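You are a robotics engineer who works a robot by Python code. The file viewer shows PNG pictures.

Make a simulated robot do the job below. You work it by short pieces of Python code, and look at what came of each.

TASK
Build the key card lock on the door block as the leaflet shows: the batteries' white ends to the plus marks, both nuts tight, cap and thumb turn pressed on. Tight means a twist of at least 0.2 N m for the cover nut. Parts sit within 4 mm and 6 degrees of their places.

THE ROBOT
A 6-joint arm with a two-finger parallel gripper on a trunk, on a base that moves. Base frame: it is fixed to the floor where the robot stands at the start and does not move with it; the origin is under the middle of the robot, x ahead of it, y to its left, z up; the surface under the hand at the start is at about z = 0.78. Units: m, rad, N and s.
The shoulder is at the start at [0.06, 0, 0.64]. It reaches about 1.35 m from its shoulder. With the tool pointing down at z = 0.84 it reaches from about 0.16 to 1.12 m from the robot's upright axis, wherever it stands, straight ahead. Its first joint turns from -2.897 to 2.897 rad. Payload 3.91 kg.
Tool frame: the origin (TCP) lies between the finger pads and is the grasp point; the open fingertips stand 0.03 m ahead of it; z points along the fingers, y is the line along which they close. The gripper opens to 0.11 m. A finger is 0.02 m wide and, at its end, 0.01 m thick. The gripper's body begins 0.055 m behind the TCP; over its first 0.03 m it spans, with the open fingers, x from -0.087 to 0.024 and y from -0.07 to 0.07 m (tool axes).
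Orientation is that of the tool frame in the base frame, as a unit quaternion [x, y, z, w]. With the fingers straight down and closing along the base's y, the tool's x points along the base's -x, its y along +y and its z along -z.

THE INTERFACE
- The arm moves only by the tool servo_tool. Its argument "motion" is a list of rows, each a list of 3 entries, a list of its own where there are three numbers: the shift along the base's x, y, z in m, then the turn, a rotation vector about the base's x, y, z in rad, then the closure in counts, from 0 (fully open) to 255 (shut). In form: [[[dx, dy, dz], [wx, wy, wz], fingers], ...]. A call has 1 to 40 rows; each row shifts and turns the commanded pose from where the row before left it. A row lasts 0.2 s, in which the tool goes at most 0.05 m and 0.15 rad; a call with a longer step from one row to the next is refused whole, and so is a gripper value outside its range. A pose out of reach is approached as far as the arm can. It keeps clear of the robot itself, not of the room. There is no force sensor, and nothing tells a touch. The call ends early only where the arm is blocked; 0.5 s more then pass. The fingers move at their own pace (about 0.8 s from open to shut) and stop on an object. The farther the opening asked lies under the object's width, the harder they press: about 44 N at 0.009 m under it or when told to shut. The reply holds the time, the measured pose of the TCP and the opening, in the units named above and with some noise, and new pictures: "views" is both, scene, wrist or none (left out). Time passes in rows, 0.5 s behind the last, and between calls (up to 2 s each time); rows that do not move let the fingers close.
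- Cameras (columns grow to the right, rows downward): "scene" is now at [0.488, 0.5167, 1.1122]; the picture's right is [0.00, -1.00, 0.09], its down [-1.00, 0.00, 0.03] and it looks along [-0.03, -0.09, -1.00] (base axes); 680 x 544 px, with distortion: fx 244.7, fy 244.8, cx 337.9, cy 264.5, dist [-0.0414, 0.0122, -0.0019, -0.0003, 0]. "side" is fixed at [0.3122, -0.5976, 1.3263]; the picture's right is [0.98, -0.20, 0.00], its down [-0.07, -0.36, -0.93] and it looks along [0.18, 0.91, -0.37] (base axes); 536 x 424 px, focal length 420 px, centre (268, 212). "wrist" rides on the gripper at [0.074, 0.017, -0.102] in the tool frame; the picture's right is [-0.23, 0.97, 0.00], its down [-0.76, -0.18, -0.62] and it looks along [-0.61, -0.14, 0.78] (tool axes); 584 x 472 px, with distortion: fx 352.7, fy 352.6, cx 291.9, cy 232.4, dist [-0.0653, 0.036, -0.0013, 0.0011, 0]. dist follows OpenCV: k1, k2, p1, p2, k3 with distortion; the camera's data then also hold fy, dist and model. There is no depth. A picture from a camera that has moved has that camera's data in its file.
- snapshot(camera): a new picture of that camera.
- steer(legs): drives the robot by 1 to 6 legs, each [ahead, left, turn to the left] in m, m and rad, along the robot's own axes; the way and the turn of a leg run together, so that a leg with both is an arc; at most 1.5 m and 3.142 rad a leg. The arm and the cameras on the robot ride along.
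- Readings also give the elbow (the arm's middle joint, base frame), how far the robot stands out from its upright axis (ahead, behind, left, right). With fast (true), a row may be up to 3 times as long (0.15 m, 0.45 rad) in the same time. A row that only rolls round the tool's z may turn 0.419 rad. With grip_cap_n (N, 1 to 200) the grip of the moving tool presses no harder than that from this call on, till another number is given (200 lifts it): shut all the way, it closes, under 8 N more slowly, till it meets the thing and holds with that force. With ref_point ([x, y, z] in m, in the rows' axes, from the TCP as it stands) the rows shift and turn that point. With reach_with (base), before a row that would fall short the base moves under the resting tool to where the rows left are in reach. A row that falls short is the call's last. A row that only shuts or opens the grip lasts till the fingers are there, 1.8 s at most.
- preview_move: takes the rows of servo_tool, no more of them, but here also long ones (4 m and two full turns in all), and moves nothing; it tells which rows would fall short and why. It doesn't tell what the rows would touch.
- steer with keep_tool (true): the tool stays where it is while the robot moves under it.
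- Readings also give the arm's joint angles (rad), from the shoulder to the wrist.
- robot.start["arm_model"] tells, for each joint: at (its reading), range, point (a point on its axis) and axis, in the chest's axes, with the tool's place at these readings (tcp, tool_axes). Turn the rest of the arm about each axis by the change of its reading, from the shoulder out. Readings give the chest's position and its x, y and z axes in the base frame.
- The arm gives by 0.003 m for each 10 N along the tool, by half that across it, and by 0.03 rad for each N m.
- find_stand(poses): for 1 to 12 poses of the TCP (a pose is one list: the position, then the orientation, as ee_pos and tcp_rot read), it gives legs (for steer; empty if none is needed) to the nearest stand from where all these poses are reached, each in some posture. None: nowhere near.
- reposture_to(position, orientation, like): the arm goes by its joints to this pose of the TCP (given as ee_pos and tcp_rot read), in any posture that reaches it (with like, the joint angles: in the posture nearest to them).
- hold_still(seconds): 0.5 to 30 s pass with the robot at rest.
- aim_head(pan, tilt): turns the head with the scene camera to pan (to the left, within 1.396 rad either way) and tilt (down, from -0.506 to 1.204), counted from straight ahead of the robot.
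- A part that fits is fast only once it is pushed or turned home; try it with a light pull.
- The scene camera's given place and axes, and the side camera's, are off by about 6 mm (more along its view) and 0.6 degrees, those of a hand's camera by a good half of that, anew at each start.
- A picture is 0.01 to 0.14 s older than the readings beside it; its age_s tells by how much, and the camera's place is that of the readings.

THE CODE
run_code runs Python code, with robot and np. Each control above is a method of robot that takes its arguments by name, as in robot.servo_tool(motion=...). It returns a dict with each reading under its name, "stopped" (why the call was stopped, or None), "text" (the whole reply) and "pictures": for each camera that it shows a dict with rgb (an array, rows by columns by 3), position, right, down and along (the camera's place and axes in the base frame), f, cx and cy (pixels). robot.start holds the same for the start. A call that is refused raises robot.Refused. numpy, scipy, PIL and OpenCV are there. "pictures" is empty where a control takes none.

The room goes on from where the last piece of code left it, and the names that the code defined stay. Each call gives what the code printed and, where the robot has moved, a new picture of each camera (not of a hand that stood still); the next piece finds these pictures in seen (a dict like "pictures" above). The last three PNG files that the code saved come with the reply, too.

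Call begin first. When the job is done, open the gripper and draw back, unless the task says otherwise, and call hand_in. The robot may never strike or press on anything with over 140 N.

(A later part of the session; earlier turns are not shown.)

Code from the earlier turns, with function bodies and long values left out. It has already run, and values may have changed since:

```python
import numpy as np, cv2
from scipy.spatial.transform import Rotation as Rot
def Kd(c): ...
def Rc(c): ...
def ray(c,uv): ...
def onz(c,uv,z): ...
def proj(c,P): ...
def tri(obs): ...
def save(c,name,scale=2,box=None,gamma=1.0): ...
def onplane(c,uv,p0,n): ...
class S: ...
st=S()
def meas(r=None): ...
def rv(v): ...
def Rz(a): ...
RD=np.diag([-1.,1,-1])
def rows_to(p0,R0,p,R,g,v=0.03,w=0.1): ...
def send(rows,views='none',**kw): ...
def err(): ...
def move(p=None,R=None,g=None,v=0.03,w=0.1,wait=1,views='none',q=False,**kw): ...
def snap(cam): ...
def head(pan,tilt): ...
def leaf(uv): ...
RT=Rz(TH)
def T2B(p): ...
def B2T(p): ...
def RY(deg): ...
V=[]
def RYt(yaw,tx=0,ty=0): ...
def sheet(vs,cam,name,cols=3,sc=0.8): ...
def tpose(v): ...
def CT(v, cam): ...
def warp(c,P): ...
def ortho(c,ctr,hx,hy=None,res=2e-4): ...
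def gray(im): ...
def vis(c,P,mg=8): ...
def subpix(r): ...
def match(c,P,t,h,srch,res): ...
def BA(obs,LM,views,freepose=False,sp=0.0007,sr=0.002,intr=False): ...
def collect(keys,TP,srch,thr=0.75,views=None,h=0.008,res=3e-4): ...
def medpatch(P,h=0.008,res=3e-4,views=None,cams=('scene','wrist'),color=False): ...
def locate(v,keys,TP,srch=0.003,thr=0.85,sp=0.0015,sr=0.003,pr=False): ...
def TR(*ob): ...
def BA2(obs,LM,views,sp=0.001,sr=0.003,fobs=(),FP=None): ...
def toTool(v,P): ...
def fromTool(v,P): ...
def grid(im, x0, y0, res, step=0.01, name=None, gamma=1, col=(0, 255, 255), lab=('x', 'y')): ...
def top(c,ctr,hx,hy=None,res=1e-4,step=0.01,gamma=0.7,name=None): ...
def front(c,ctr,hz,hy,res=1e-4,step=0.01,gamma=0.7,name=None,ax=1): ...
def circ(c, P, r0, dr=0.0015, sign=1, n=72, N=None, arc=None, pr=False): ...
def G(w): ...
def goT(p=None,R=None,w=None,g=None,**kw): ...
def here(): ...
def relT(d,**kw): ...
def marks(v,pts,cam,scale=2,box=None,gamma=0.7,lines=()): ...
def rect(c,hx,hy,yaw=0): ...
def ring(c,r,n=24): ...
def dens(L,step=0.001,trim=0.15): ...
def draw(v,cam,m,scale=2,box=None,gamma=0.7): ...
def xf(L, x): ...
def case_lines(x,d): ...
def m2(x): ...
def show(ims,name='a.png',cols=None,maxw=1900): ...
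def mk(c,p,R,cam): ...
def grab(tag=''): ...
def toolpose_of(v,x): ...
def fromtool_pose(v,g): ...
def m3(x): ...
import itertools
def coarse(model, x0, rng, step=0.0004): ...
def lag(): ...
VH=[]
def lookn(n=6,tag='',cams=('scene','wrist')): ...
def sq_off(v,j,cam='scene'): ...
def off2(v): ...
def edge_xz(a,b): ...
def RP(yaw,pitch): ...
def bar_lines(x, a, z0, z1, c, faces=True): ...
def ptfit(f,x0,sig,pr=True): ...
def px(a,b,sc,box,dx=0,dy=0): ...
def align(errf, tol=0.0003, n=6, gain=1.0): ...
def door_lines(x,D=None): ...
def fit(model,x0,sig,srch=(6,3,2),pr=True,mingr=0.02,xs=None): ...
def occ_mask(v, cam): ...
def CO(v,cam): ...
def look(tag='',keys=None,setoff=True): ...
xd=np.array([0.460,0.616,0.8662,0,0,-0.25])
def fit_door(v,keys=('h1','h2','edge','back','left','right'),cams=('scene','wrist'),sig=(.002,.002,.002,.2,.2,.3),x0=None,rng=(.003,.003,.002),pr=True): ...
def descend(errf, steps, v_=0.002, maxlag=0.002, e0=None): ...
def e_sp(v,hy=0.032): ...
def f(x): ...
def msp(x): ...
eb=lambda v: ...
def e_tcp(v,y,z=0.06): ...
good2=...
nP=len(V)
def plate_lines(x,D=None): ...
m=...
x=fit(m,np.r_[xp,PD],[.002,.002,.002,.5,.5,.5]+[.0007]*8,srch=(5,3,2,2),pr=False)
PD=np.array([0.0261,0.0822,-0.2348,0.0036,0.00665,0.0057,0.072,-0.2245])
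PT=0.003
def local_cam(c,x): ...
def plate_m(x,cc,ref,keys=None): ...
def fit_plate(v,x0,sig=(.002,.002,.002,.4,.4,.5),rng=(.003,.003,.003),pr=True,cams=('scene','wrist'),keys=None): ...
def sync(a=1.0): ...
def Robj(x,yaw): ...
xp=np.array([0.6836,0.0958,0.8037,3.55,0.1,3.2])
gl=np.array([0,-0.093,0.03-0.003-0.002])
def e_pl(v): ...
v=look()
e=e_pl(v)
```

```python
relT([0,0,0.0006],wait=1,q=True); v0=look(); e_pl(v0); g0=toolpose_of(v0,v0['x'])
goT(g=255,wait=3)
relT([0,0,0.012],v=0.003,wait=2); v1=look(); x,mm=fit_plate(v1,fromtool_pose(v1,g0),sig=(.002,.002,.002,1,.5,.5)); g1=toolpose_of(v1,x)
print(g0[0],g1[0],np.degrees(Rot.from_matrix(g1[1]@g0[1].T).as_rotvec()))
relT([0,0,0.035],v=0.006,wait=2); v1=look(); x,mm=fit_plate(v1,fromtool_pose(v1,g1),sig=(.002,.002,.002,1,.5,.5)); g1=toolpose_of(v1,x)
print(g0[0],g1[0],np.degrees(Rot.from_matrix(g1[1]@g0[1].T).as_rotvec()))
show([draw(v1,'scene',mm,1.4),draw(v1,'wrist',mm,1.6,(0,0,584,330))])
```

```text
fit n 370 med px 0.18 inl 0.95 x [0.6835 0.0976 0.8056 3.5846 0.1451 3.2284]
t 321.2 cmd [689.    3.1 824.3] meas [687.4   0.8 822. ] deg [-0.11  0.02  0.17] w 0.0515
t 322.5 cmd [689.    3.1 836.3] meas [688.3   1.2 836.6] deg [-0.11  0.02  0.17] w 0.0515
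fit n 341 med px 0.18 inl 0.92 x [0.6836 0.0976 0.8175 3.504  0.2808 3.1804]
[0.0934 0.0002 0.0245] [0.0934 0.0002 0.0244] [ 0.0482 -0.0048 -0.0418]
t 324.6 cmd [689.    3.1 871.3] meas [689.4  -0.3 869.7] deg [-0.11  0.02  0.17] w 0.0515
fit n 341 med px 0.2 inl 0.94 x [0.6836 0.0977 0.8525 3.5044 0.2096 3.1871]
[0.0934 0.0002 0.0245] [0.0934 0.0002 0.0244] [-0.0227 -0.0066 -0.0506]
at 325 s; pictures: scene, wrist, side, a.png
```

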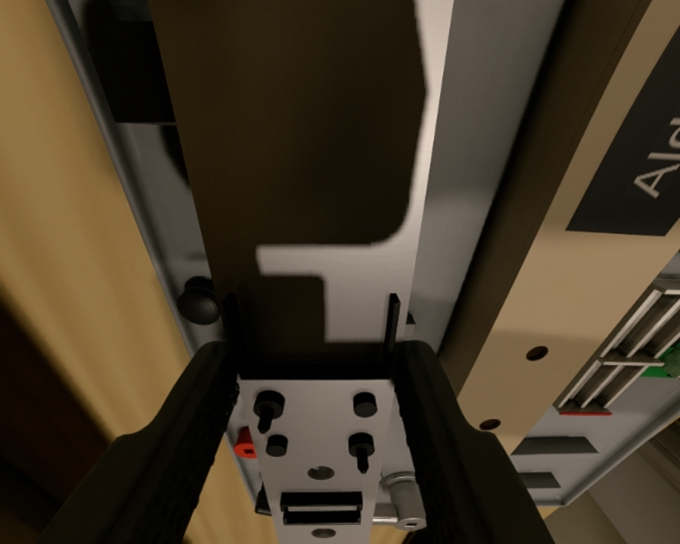

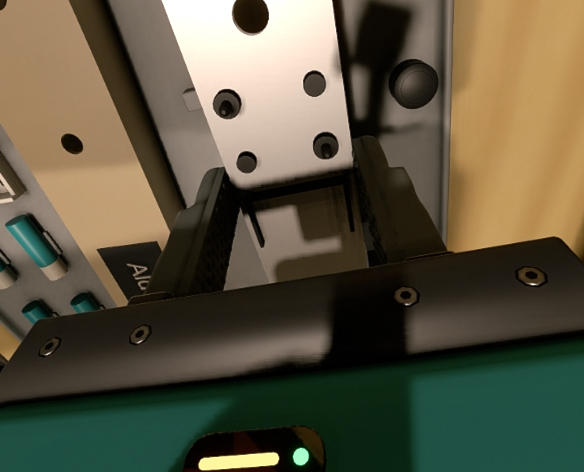

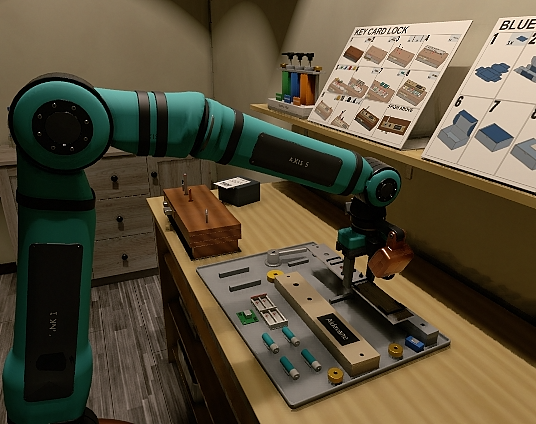

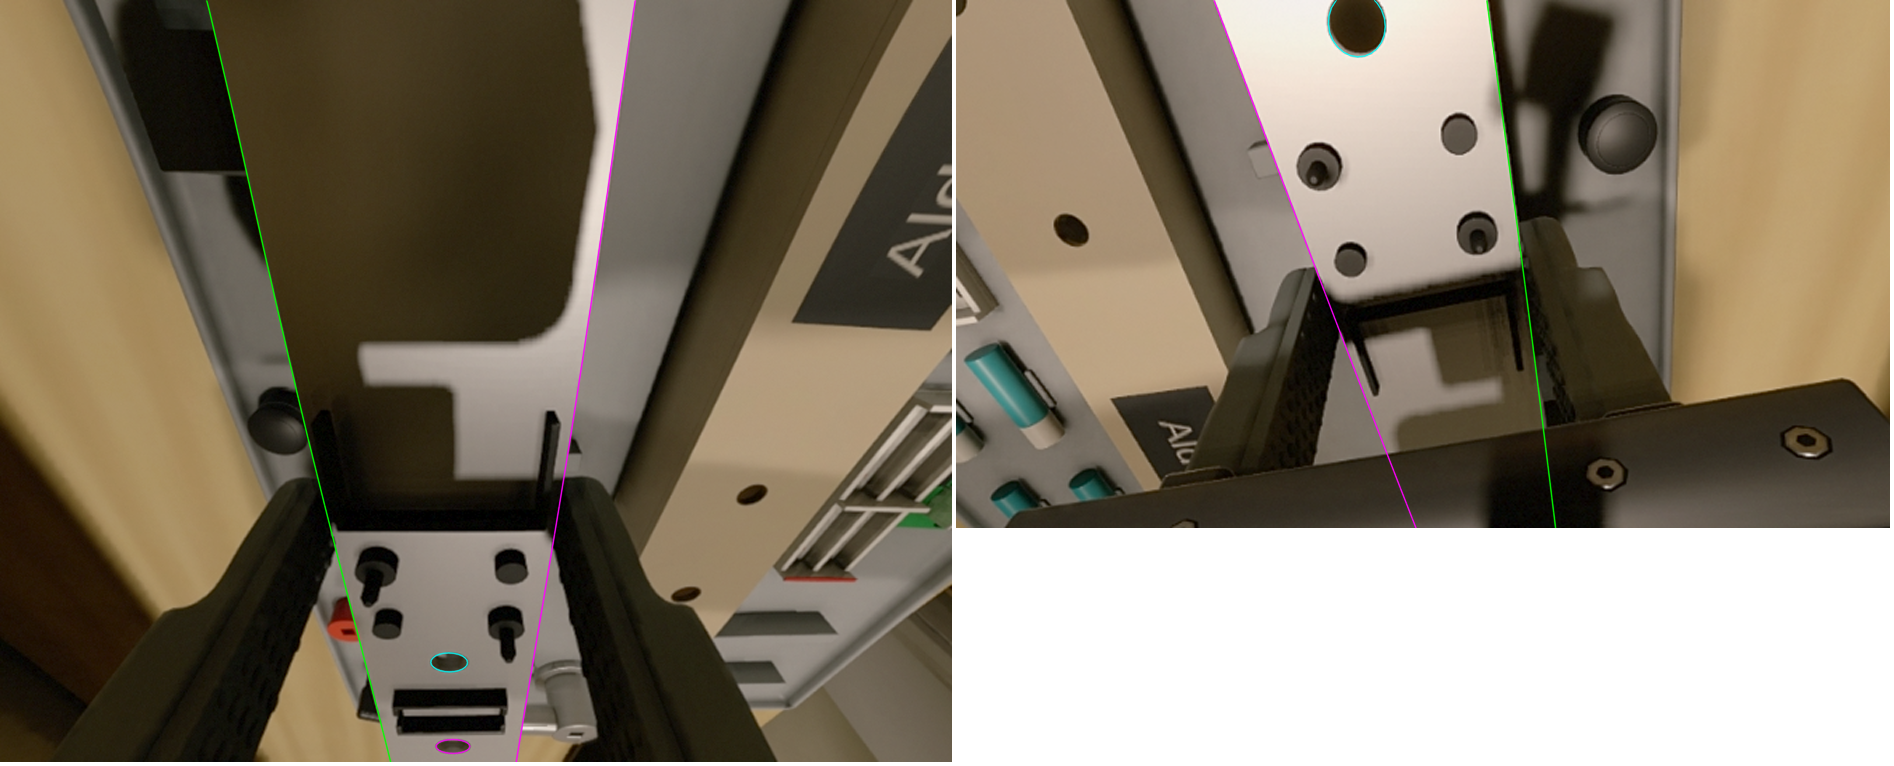

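```python
BD=np.array([-0.0825,-0.032,-0.0165,0.0153])
def bolt_lines(x,B=None):
    fx,y,z,h=BD if B is None else B
    return xf([[-0.066,y+h,z],[fx,y+h,z],[fx,y-h,z],[-0.066,y-h,z]],x)
vs=[q for q in V if q['tag']=='posts'][:1]+VH
for vv in vs:
    x,mm=fit_door(vv,pr=False); cc=[CO(vv,'scene'),CO(vv,'wrist')]
    m=lambda b:[(c,bolt_lines(x,b)) for c in cc]
    b=fit(m,BD,[.001,.001,.001,.0005],srch=(3,2,2))
show([draw(vv,cam,m(b),6,'auto',0.5) for cam in ['scene','wrist']],'b.png')
def tool_for(xo,g):
    Ro=RT@rv(np.radians(xo[3:6])); R=Ro@g[1].T
    return xo[:3]-B2T(R@g[0]),R
gpl=g1
def over(x,d): return np.r_[xf([d],x)[0],x[3:6]]
relT([-0.05,0,0.03],v=0.012,wait=0)
p,R=tool_for(over(xd,[0,0,0.11]),gpl)
goT([0.60,0.1,p[2]+0.01],R,v=0.02,wait=0)
goT(p+[0,0,0.01],R,v=0.025,wait=2); sync()
goT(p+[0,0,-0.015],R,v=0.008,wait=2)
v=look(); x,mm=fit_plate(v,fromtool_pose(v,gpl),rng=(.001,.001,.001)); print(toolpose_of(v,x)[0],gpl[0])
L=list(door_lines(xd).values())+[bolt_lines(xd)]
show([marks(v,[],'scene',1.4,lines=L,gamma=0.5),marks(v,[],'wrist',1.6,(0,0,584,330),lines=L,gamma=0.5)])
```

```text
fit n 75 med px 0.07 inl 0.97 x [-0.0834 -0.0318 -0.0157  0.0158]
fit n 140 med px 0.28 inl 0.92 x [-0.0832 -0.0324 -0.0166  0.0158]
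fit n 140 med px 0.14 inl 0.99 x [-0.0833 -0.0324 -0.0164  0.0154]
t 326.4 cmd [639.    3.1 901.3] meas [638.8   1.4 899.3] deg [-0.13 -0.14  0.16] w 0.0515
t 328.4 cmd [ 600.   100.  1010.8] meas [ 599.9   99.  1011. ] deg [-0.05 -0.32  0.25] w 0.0515
t 332.6 cmd [ 459.6  522.6 1010.8] meas [ 457.6  520.4 1008.4] deg [-0.05 -0.32  0.25] w 0.0515
t 333.7 cmd [459.6 522.6 985.8] meas [461.4 523.8 987.1] deg [-0.05 -0.32  0.25] w 0.0515
fit n 341 med px 0.23 inl 0.82 x [ 0.4598  0.6164  0.961  -0.1206 -0.0219  0.0057]
[0.0939 0.0003 0.0246] [0.0934 0.0002 0.0244]
at 334 s; pictures: scene, wrist, side, b.png, a.png
```

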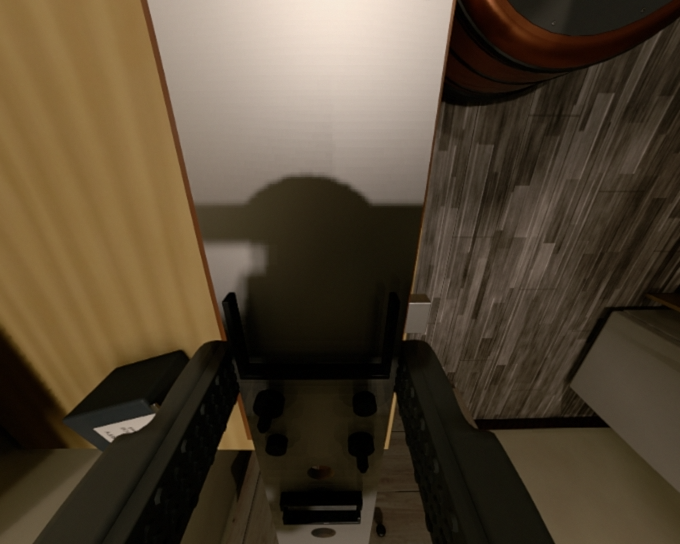

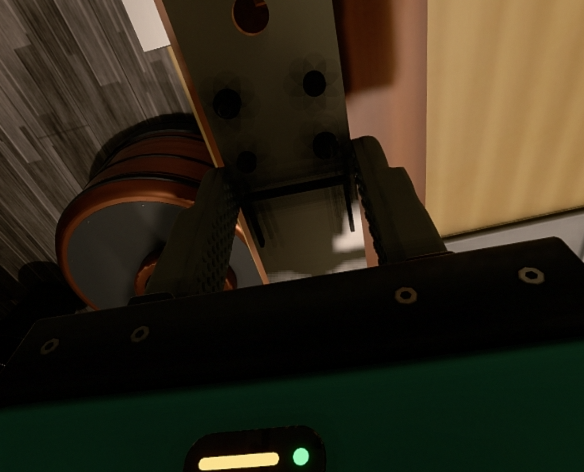

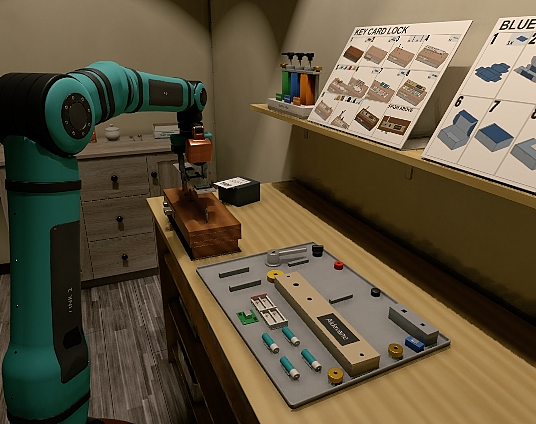

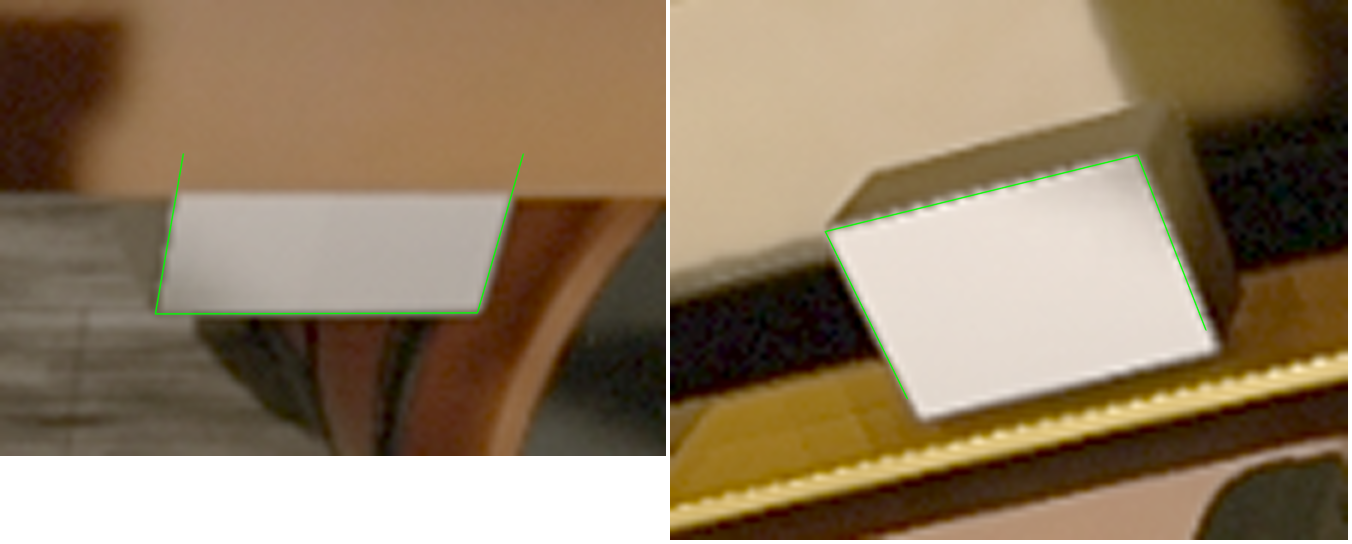

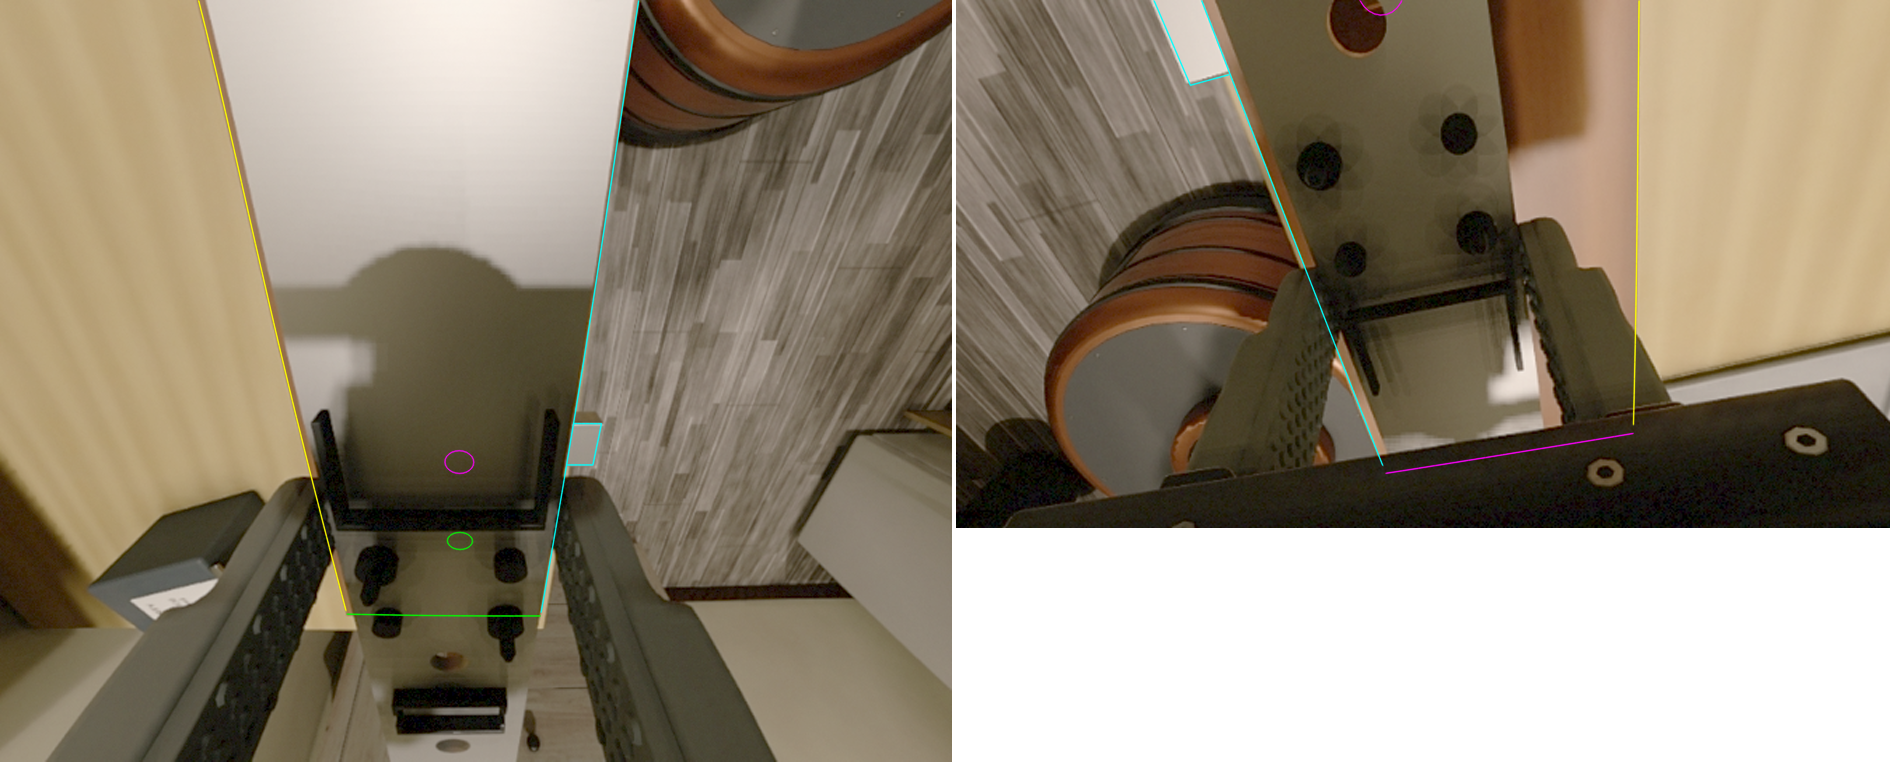

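```python
BD=np.array([-0.0833,-0.0322,-0.0163,0.0156])
def mask_poly(c,P,grow=3):
    Q=np.array(P); Q=Q[(Q-c['position'])@c['along']>0.008]
    q=(Q-c['position'])@Rc(c); n=q[:,:2]/q[:,2:]; 
    # clip in the ideal image plane, then distort
    hull=cv2.convexHull(n.astype(np.float32)); lim=np.array([[-1.6,-1.4],[1.6,-1.4],[1.6,1.4],[-1.6,1.4]],np.float32)
    ar,I=cv2.intersectConvexConvex(hull,lim)
    if I is None or ar<=0: return
    I=I.reshape(-1,2); I=np.vstack([np.linspace(I[k],I[(k+1)%len(I)],10) for k in range(len(I))])
    uv=proj(c,c['position']+np.c_[I,np.ones(len(I))]@Rc(c).T); m=np.zeros_like(c['occ']); cv2.fillPoly(m,[np.round(uv).astype(np.int32)],1)
    c['occ']=c['occ']*(1-cv2.dilate(m,np.ones((2*grow+1,2*grow+1),np.uint8)))
def boxpts(x,xr,yr,zr): return xf([[a,b,c_] for a in xr for b in np.linspace(yr[0],yr[1],12) for c_ in zr],x)
def coarse(model,x0,rng,step=0.0004):
    m=model(np.array(x0,float)); Gs={}
    grid_=np.array(list(itertools.product(*[np.arange(-np.ceil(r/step),np.ceil(r/step)+1)*step for r in rng]))); sc=np.zeros(len(grid_))
    for c,L in m:
        if id(c['rgb']) not in Gs:
            im=cv2.GaussianBlur(np.log(c['rgb'].astype(np.float32)+12),(0,0),1.0); k=c['occ'][...,None].astype(np.float32) if 'occ' in c else 1
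            Gs[id(c['rgb'])]=(cv2.Sobel(im,cv2.CV_32F,1,0)/8*k,cv2.Sobel(im,cv2.CV_32F,0,1)/8*k)
        gx,gy=Gs[id(c['rgb'])]; P,Tn=dens(L); t=proj(c,P+1e-4*Tn)-proj(c,P); t/=np.linalg.norm(t,axis=1,keepdims=True)+1e-12
        for a in range(0,len(grid_),20000):
            uv=proj(c,(P[None]+grid_[a:a+20000,None]).reshape(-1,3)).reshape(-1,len(P),2).astype(np.float32)
            g=-cv2.remap(gx,uv[...,0],uv[...,1],cv2.INTER_LINEAR)*t[None,:,1:2]+cv2.remap(gy,uv[...,0],uv[...,1],cv2.INTER_LINEAR)*t[None,:,0:1]
            sc[a:a+20000]+=np.tanh(np.linalg.norm(g,axis=2)/0.12).sum(1)
    sc-=0.5*(np.linalg.norm(grid_,axis=1)/0.002)**2
    x=np.array(x0,float); x[:3]+=grid_[sc.argmax()]; return x
def fit_door2(v,occl=(),keys=('edge','back','left','right'),x0=None,rng=(.0025,.0025,.0025),pr=False,extra=None,bolt=True):
    cc=[CO(v,cam) for cam in ('scene','wrist')]
    for c in cc:
        for P in occl: mask_poly(c,P)
    def m(x):
        out=[(c,door_lines(x)[k]) for c in cc for k in keys]
        if bolt: out+=[(c,bolt_lines(x)) for c in cc]
        if extra: out+=extra(x,cc)
        return out
    x=coarse(m,xd if x0 is None else x0,rng,0.0006); x=fit(m,x,(.002,.002,.002,.15,.15,.3),srch=(4,3,2,2),pr=pr); return x,m(x)
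def relpose(xa,xb):  # pose of a in b's frame
    Rb=rv(np.radians(xb[3:6])); return np.r_[(xa[:3]-xb[:3])@Rb,np.degrees(Rot.from_matrix(Rb.T@rv(np.radians(xa[3:6]))).as_rotvec())]
def e_plate(v):
    xo=fromtool_pose(v,gpl); x,mm=fit_door2(v,[boxpts(xo,(-.0265,.0265),(.083,-.235),(0,-.003))]); v['mm']=mm; v['xd']=x
    r_=relpose(xo,x); H=xf([[0,y,-PT] for y in (0.072,0.032,-0.032,-0.2245)],r_); v['rel']=r_
    print('   holes x',np.round(H[:,0]*1e3,2),'y',np.round(r_[1]*1e3,2),'z',np.round(H[[0,3],2]*1e3,1),'rot',np.round(r_[3:],2),'q',np.round(fit.q,2))
    return -np.array([H[:,0][[0,3]].mean(),r_[1],H[:,2][[0,3]].mean()])
relT([0,0,-0.013],v=0.005,wait=2); v=look(); e=e_plate(v)
show([draw(v,'scene',v['mm'],1.4,None,0.5),draw(v,'wrist',v['mm'],1.6,(0,0,584,330),0.5)])
```

```text
t 335.1 cmd [459.6 522.6 972.8] meas [460.8 521.7 974.3] deg [-0.14 -0.39  0.25] w 0.0515
   holes x [-1.3  -1.16 -0.93 -0.23] y -2.88 z [78.9 79. ] rot [-0.02 -0.43  0.21] q [306.     0.09   0.99]
at 335 s; pictures: scene, wrist, side, a.png
```

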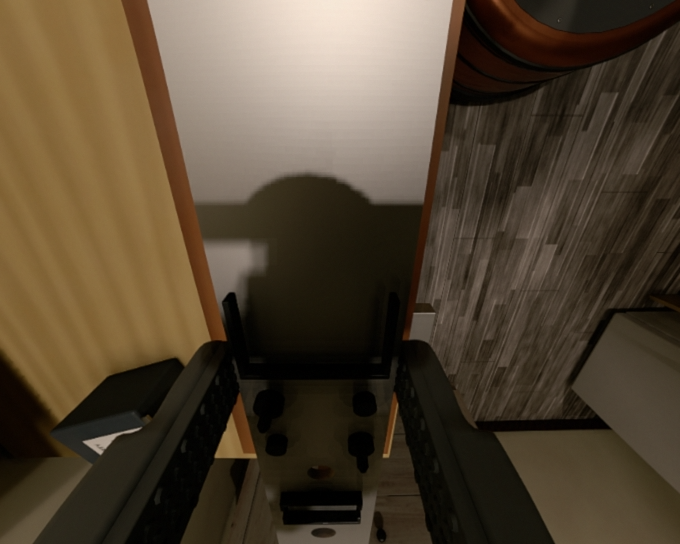

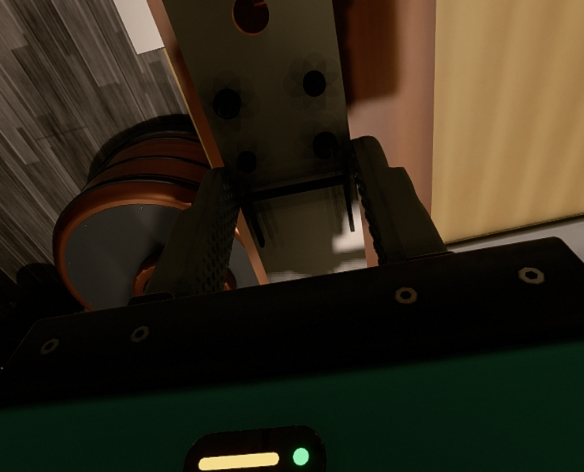

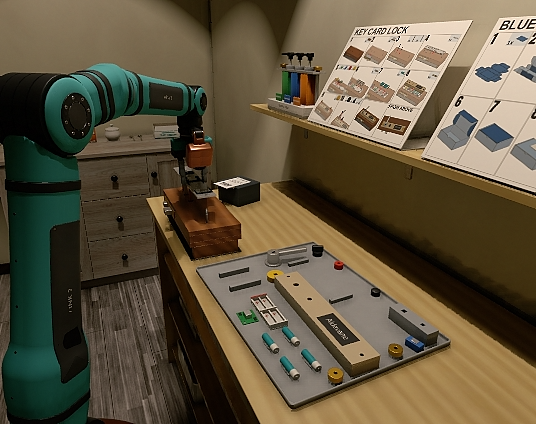

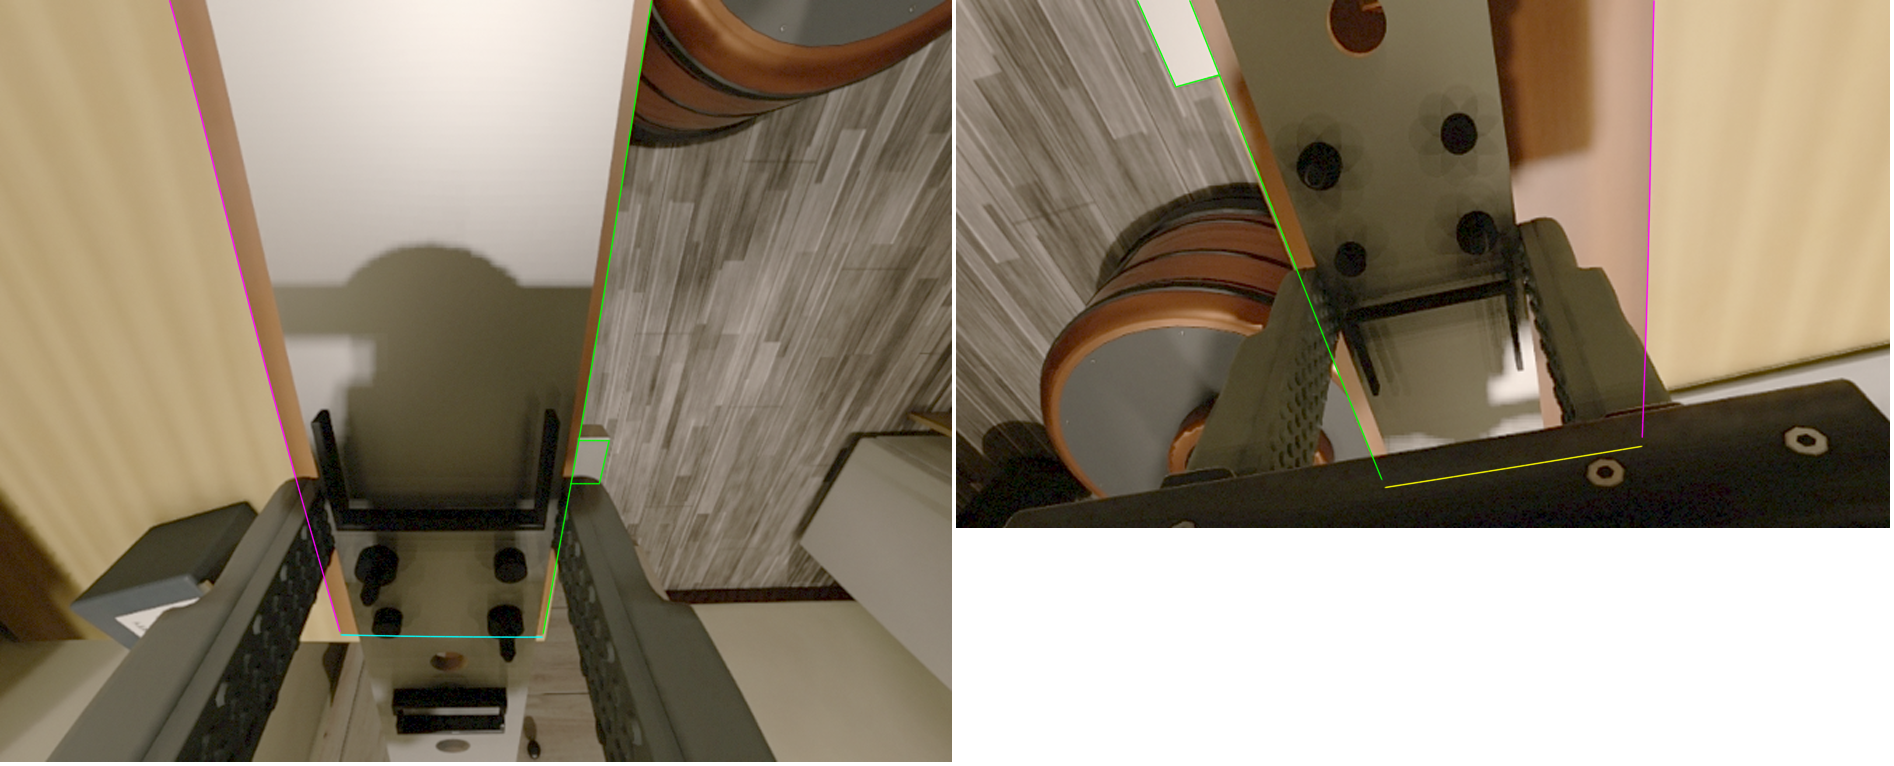

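```python
def turn(dz,dx=0,dy=0): return RT@rv(np.radians([dx,dy,dz]))@RT.T@st.R
def align_yaw(errf,tol=0.0004,ytol=0.1,n=8,gain=0.8):
    for it in range(n):
        v=look(); e=errf(v); yaw=v['rel'][5]
        if max(abs(e[0]),abs(e[1]))<tol and abs(yaw)<ytol: return v,e,True
        if max(abs(e[0]),abs(e[1]))>0.005: print('too far'); return v,e,False
        if it==n-1: break
        g=1 if max(abs(e[0]),abs(e[1]))>0.0015 else gain
        relT([e[0]*g,e[1]*g,0],R=turn(-yaw if abs(yaw)>ytol else 0),wait=1,q=True)
    return v,e,False
v,e,ok=align_yaw(e_plate,ytol=0.12); print(ok)
```

```text
holes x [-1.26 -1.12 -0.89 -0.21] y -2.89 z [78.9 79. ] rot [-0.02 -0.42  0.2 ] q [306.     0.09   0.99]
   holes x [-0.31 -0.17  0.07  0.77] y -0.25 z [78.8 78.9] rot [-0.02 -0.5   0.21] q [313.     0.09   0.93]
   holes x [ 1.49  1.27  0.92 -0.15] y 0.57 z [78.4 79.1] rot [-0.14 -0.37 -0.32] q [325.     0.09   0.94]
   holes x [ 0.45  0.25 -0.08 -1.05] y 0.32 z [78.4 79. ] rot [-0.11 -0.41 -0.29] q [326.     0.08   0.95]
   holes x [-0.95 -0.8  -0.55  0.19] y 0.01 z [78.  79.1] rot [-0.21 -0.39  0.22] q [311.     0.07   0.96]
   holes x [-0.62 -0.47 -0.24  0.45] y -0.24 z [78.  79.1] rot [-0.21 -0.33  0.21] q [316.     0.08   0.94]
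   holes x [-0.51 -0.37 -0.14  0.56] y -0.47 z [77.9 79.1] rot [-0.22 -0.35  0.21] q [318.     0.09   0.94]
   holes x [ 1.28  1.06  0.7  -0.37] y 0.34 z [77.5 79.3] rot [-0.35 -0.21 -0.32] q [326.    0.1   0.9]
False
at 341 s; pictures: scene, wrist, side
```

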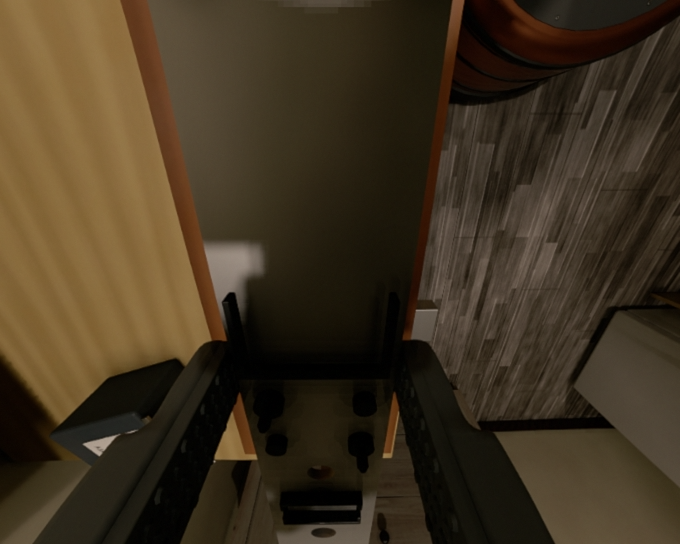

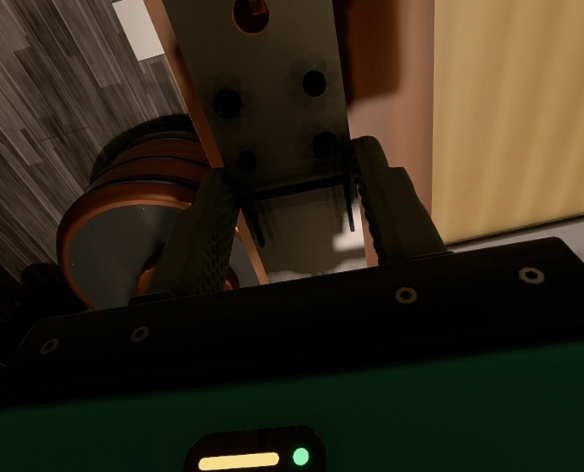

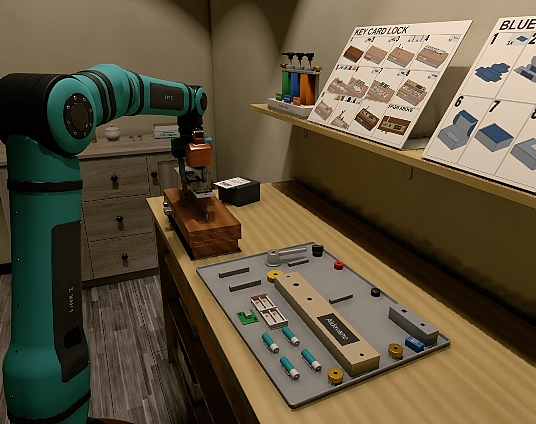

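```python
Rg=turn(0.38)
goT(R=turn(-1.0),wait=1,q=True); goT(R=Rg,wait=2,q=True)
v,e,ok=align(e_plate,tol=0.00035,gain=0.7,n=8); print(ok)
```

```text
holes x [0.58 0.67 0.81 1.22] y -0.17 z [77.8 78.7] rot [-0.17 -0.38  0.13] q [323.     0.13   0.87]
   err mm [ -0.9    0.17 -78.28]
   holes x [-0.07  0.02  0.16  0.6 ] y 0.11 z [77.8 78.6] rot [-0.15 -0.41  0.13] q [323.     0.12   0.88]
   err mm [ -0.26  -0.11 -78.18]
True
at 344 s; pictures: scene, wrist, side
```

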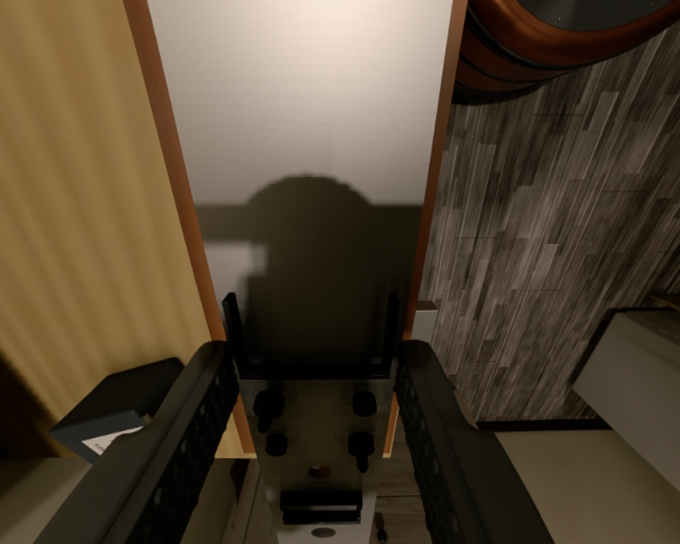

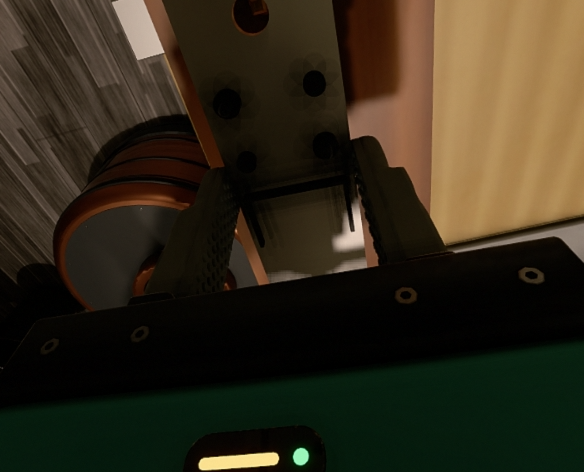

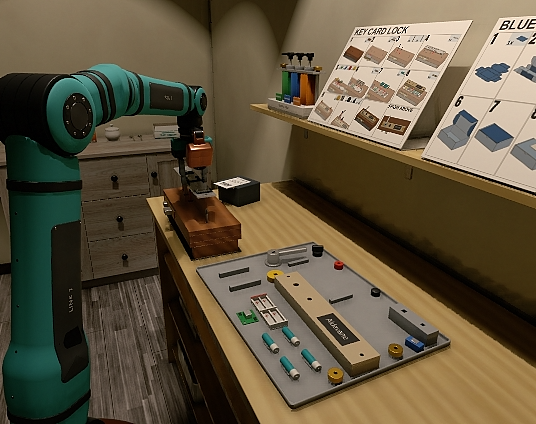

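```python
def inhand_plate(v):
    x0=fromtool_pose(v,gpl); x,mm=fit_plate(v,x0,rng=(0,0,0),pr=False,sig=(.001,.001,.001,1,.5,.5)); r_=relpose(x,x0); print('   in hand shift',np.round(r_[:3]*1e3,2),np.round(r_[3:],2)); return mm
ims=[]
for d in [0.007,0.004,0.004]:
    relT([0,0,-d],v=0.002,wait=2,q=True); v=look(); e=e_plate(v); mm=inhand_plate(v)
    ims.append(marks(v,[],'scene',4,(250,440,400,544),0.6))
show(ims)
```

```text
holes x [-0.79 -0.72 -0.62 -0.29] y -0.41 z [70.7 71.9] rot [-0.22 -0.41  0.1 ] q [309.     0.11   0.95]
   in hand shift [ 0.06  0.4  -0.16] [-0.07  0.36  0.02]
   holes x [-0.43 -0.35 -0.22  0.16] y -0.13 z [66.8 67.7] rot [-0.17 -0.31  0.11] q [306.     0.12   0.94]
   in hand shift [ 0.07  0.41 -0.19] [-0.06  0.35  0.02]
   holes x [-0.02  0.06  0.19  0.59] y 0.12 z [62.5 63.4] rot [-0.16 -0.34  0.12] q [304.     0.12   1.  ]
   in hand shift [ 0.06  0.39 -0.16] [-0.05  0.34  0.03]
at 348 s; pictures: scene, wrist, side, a.png
```

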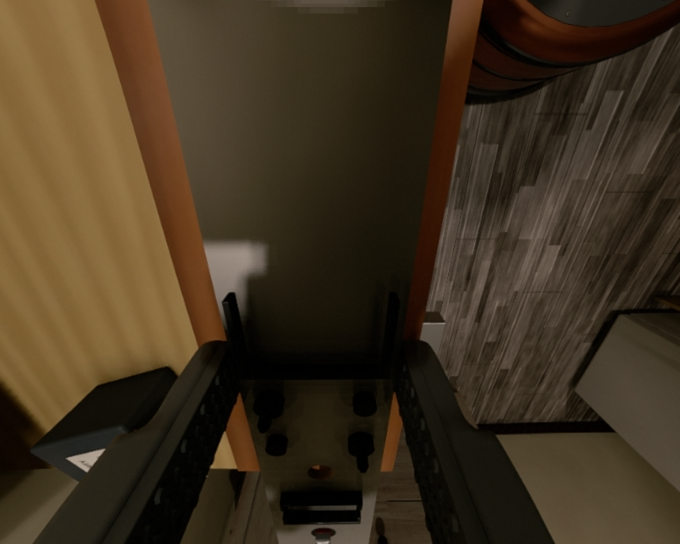

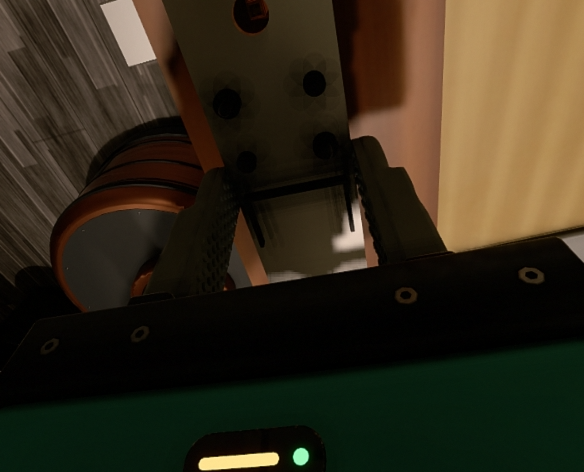

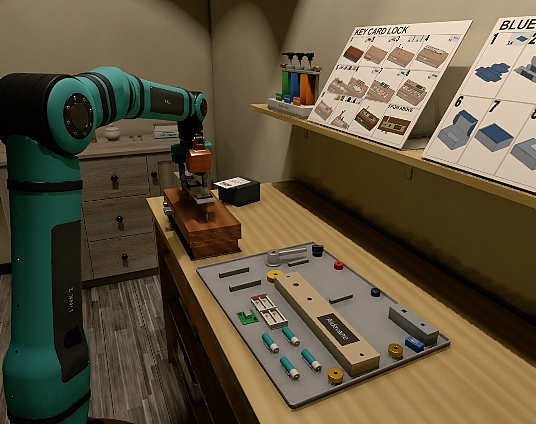

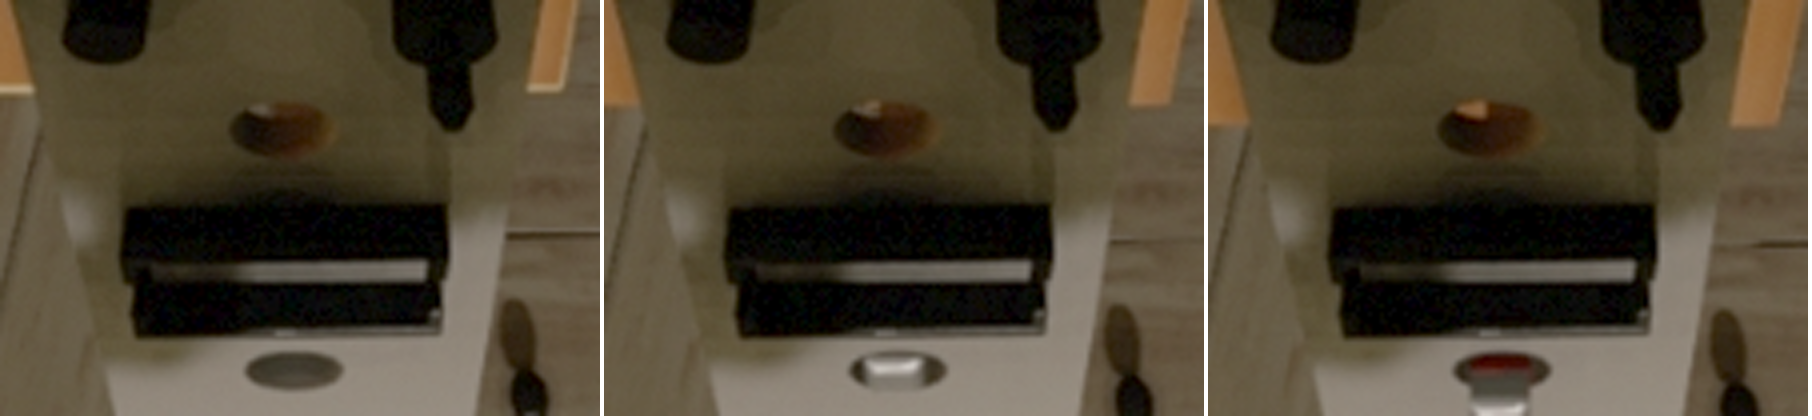

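```python
relT([-0.0002,0,-0.0175],v=0.003,wait=2,q=True)
v,e,ok=align(e_plate,tol=0.0004,gain=0.7,n=6); print(ok)
ims=[]
if ok:
  z=e[2]
  for d in [0.004,0.003,0.004]:
    relT([0,0,-d],v=0.002,wait=2,q=True); v=look(); e=e_plate(v); mm=inhand_plate(v); z+=d
    ims.append(marks(v,[],'scene',4,(250,440,400,544),0.6))
    if z-e[2]>0.002: print('lag'); break
show(ims)
```

```text
holes x [-0.09 -0.02  0.09  0.42] y 1.52 z [44.6 45.5] rot [-0.19 -0.25  0.1 ] q [301.     0.18   0.8 ]
   err mm [ -0.16  -1.52 -45.05]
   holes x [-0.1  -0.02  0.12  0.51] y -0.54 z [44.6 45.3] rot [-0.15 -0.32  0.12] q [283.     0.14   0.94]
   err mm [ -0.21   0.54 -44.96]
   holes x [-0.12 -0.03  0.1   0.49] y -0.53 z [44.6 45.4] rot [-0.15 -0.31  0.12] q [283.     0.14   0.93]
   err mm [ -0.19   0.53 -44.99]
   holes x [0.1  0.18 0.31 0.7 ] y 0.94 z [44.5 45.4] rot [-0.18 -0.24  0.12] q [295.     0.16   0.84]
   err mm [ -0.4   -0.94 -44.93]
   holes x [-0.89 -0.83 -0.72 -0.4 ] y -1.09 z [44.4 45.3] rot [-0.17 -0.33  0.1 ] q [279.     0.14   0.96]
   err mm [  0.65   1.09 -44.83]
   holes x [0.29 0.36 0.48 0.84] y -0.4 z [45.4 46.2] rot [-0.17 -0.26  0.11] q [285.     0.15   0.92]
   err mm [ -0.56   0.4  -45.81]
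False
Traceback (most recent call last):
  File "code66", line 11, in <module>
    show(ims)
    ~~~~^^^^^
  File "code28", line 3, in show
    cols=cols or len(ims); H=max(i.shape[0] for i in ims); rows=[]
                             ~~~^^^^^^^^^^^^^^^^^^^^^^^^^
ValueError: max() iterable argument is empty
at 354 s; pictures: scene, wrist, side
```

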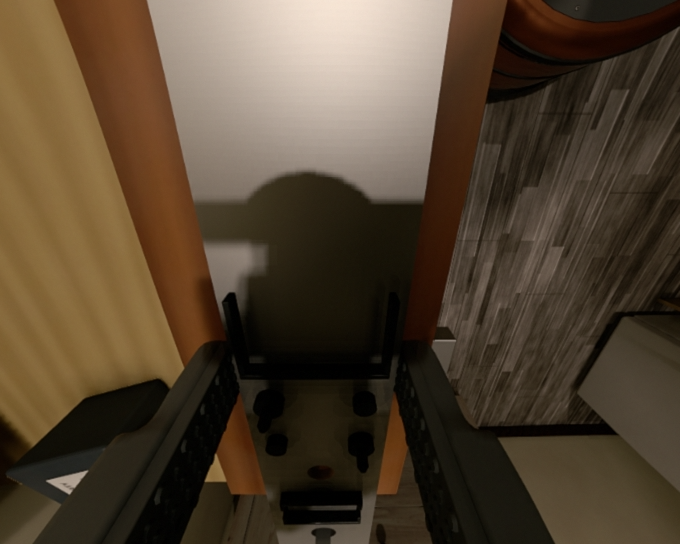

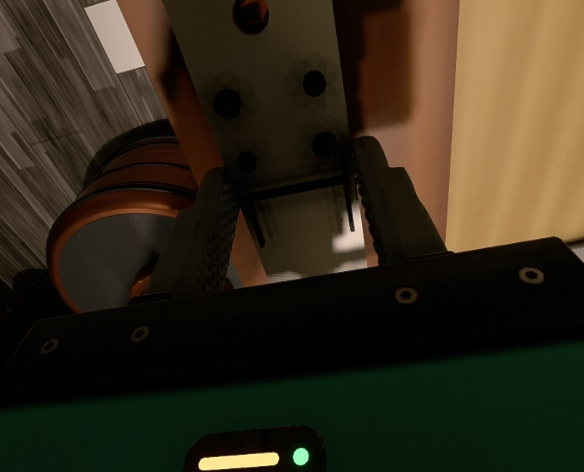

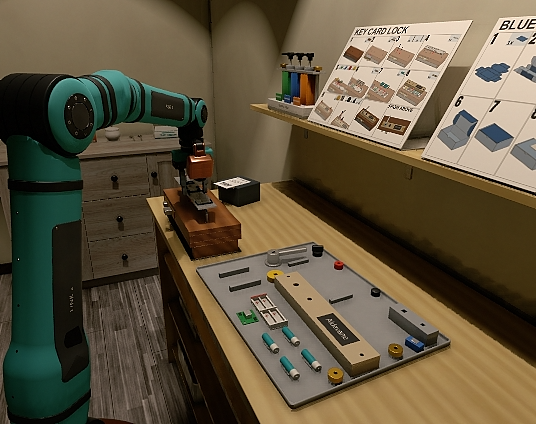

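```python
ims=[]; z=e[2]
for d,dx in [(0.004,-0.0003),(0.003,0),(0.004,0)]:
    relT([dx,0,-d],v=0.002,wait=2,q=True); v=look(); e=e_plate(v); mm=inhand_plate(v); z+=d
    ims.append(marks(v,[],'scene',4,(250,440,400,544),0.6))
    if z-e[2]>0.002: print('lag'); break
show(ims)
```

```text
holes x [-0.15 -0.07  0.05  0.43] y -0.43 z [41.3 42.1] rot [-0.15 -0.31  0.11] q [287.     0.15   0.98]
   in hand shift [-0.04 -0.04 -0.07] [-0.02  0.09  0.05]
   holes x [0.26 0.3  0.38 0.6 ] y 0.69 z [39.3 40.4] rot [-0.21 -0.22  0.07] q [299.     0.17   0.87]
   in hand shift [-0.03 -0.05 -0.07] [-0.03  0.14  0.05]
   holes x [0.32 0.36 0.42 0.6 ] y 0.38 z [34.6 35.6] rot [-0.2  -0.2   0.05] q [301.     0.13   0.87]
   in hand shift [-0.05 -0.07 -0.1 ] [-0.03  0.07  0.05]
at 358 s; pictures: scene, wrist, side, a.png
```

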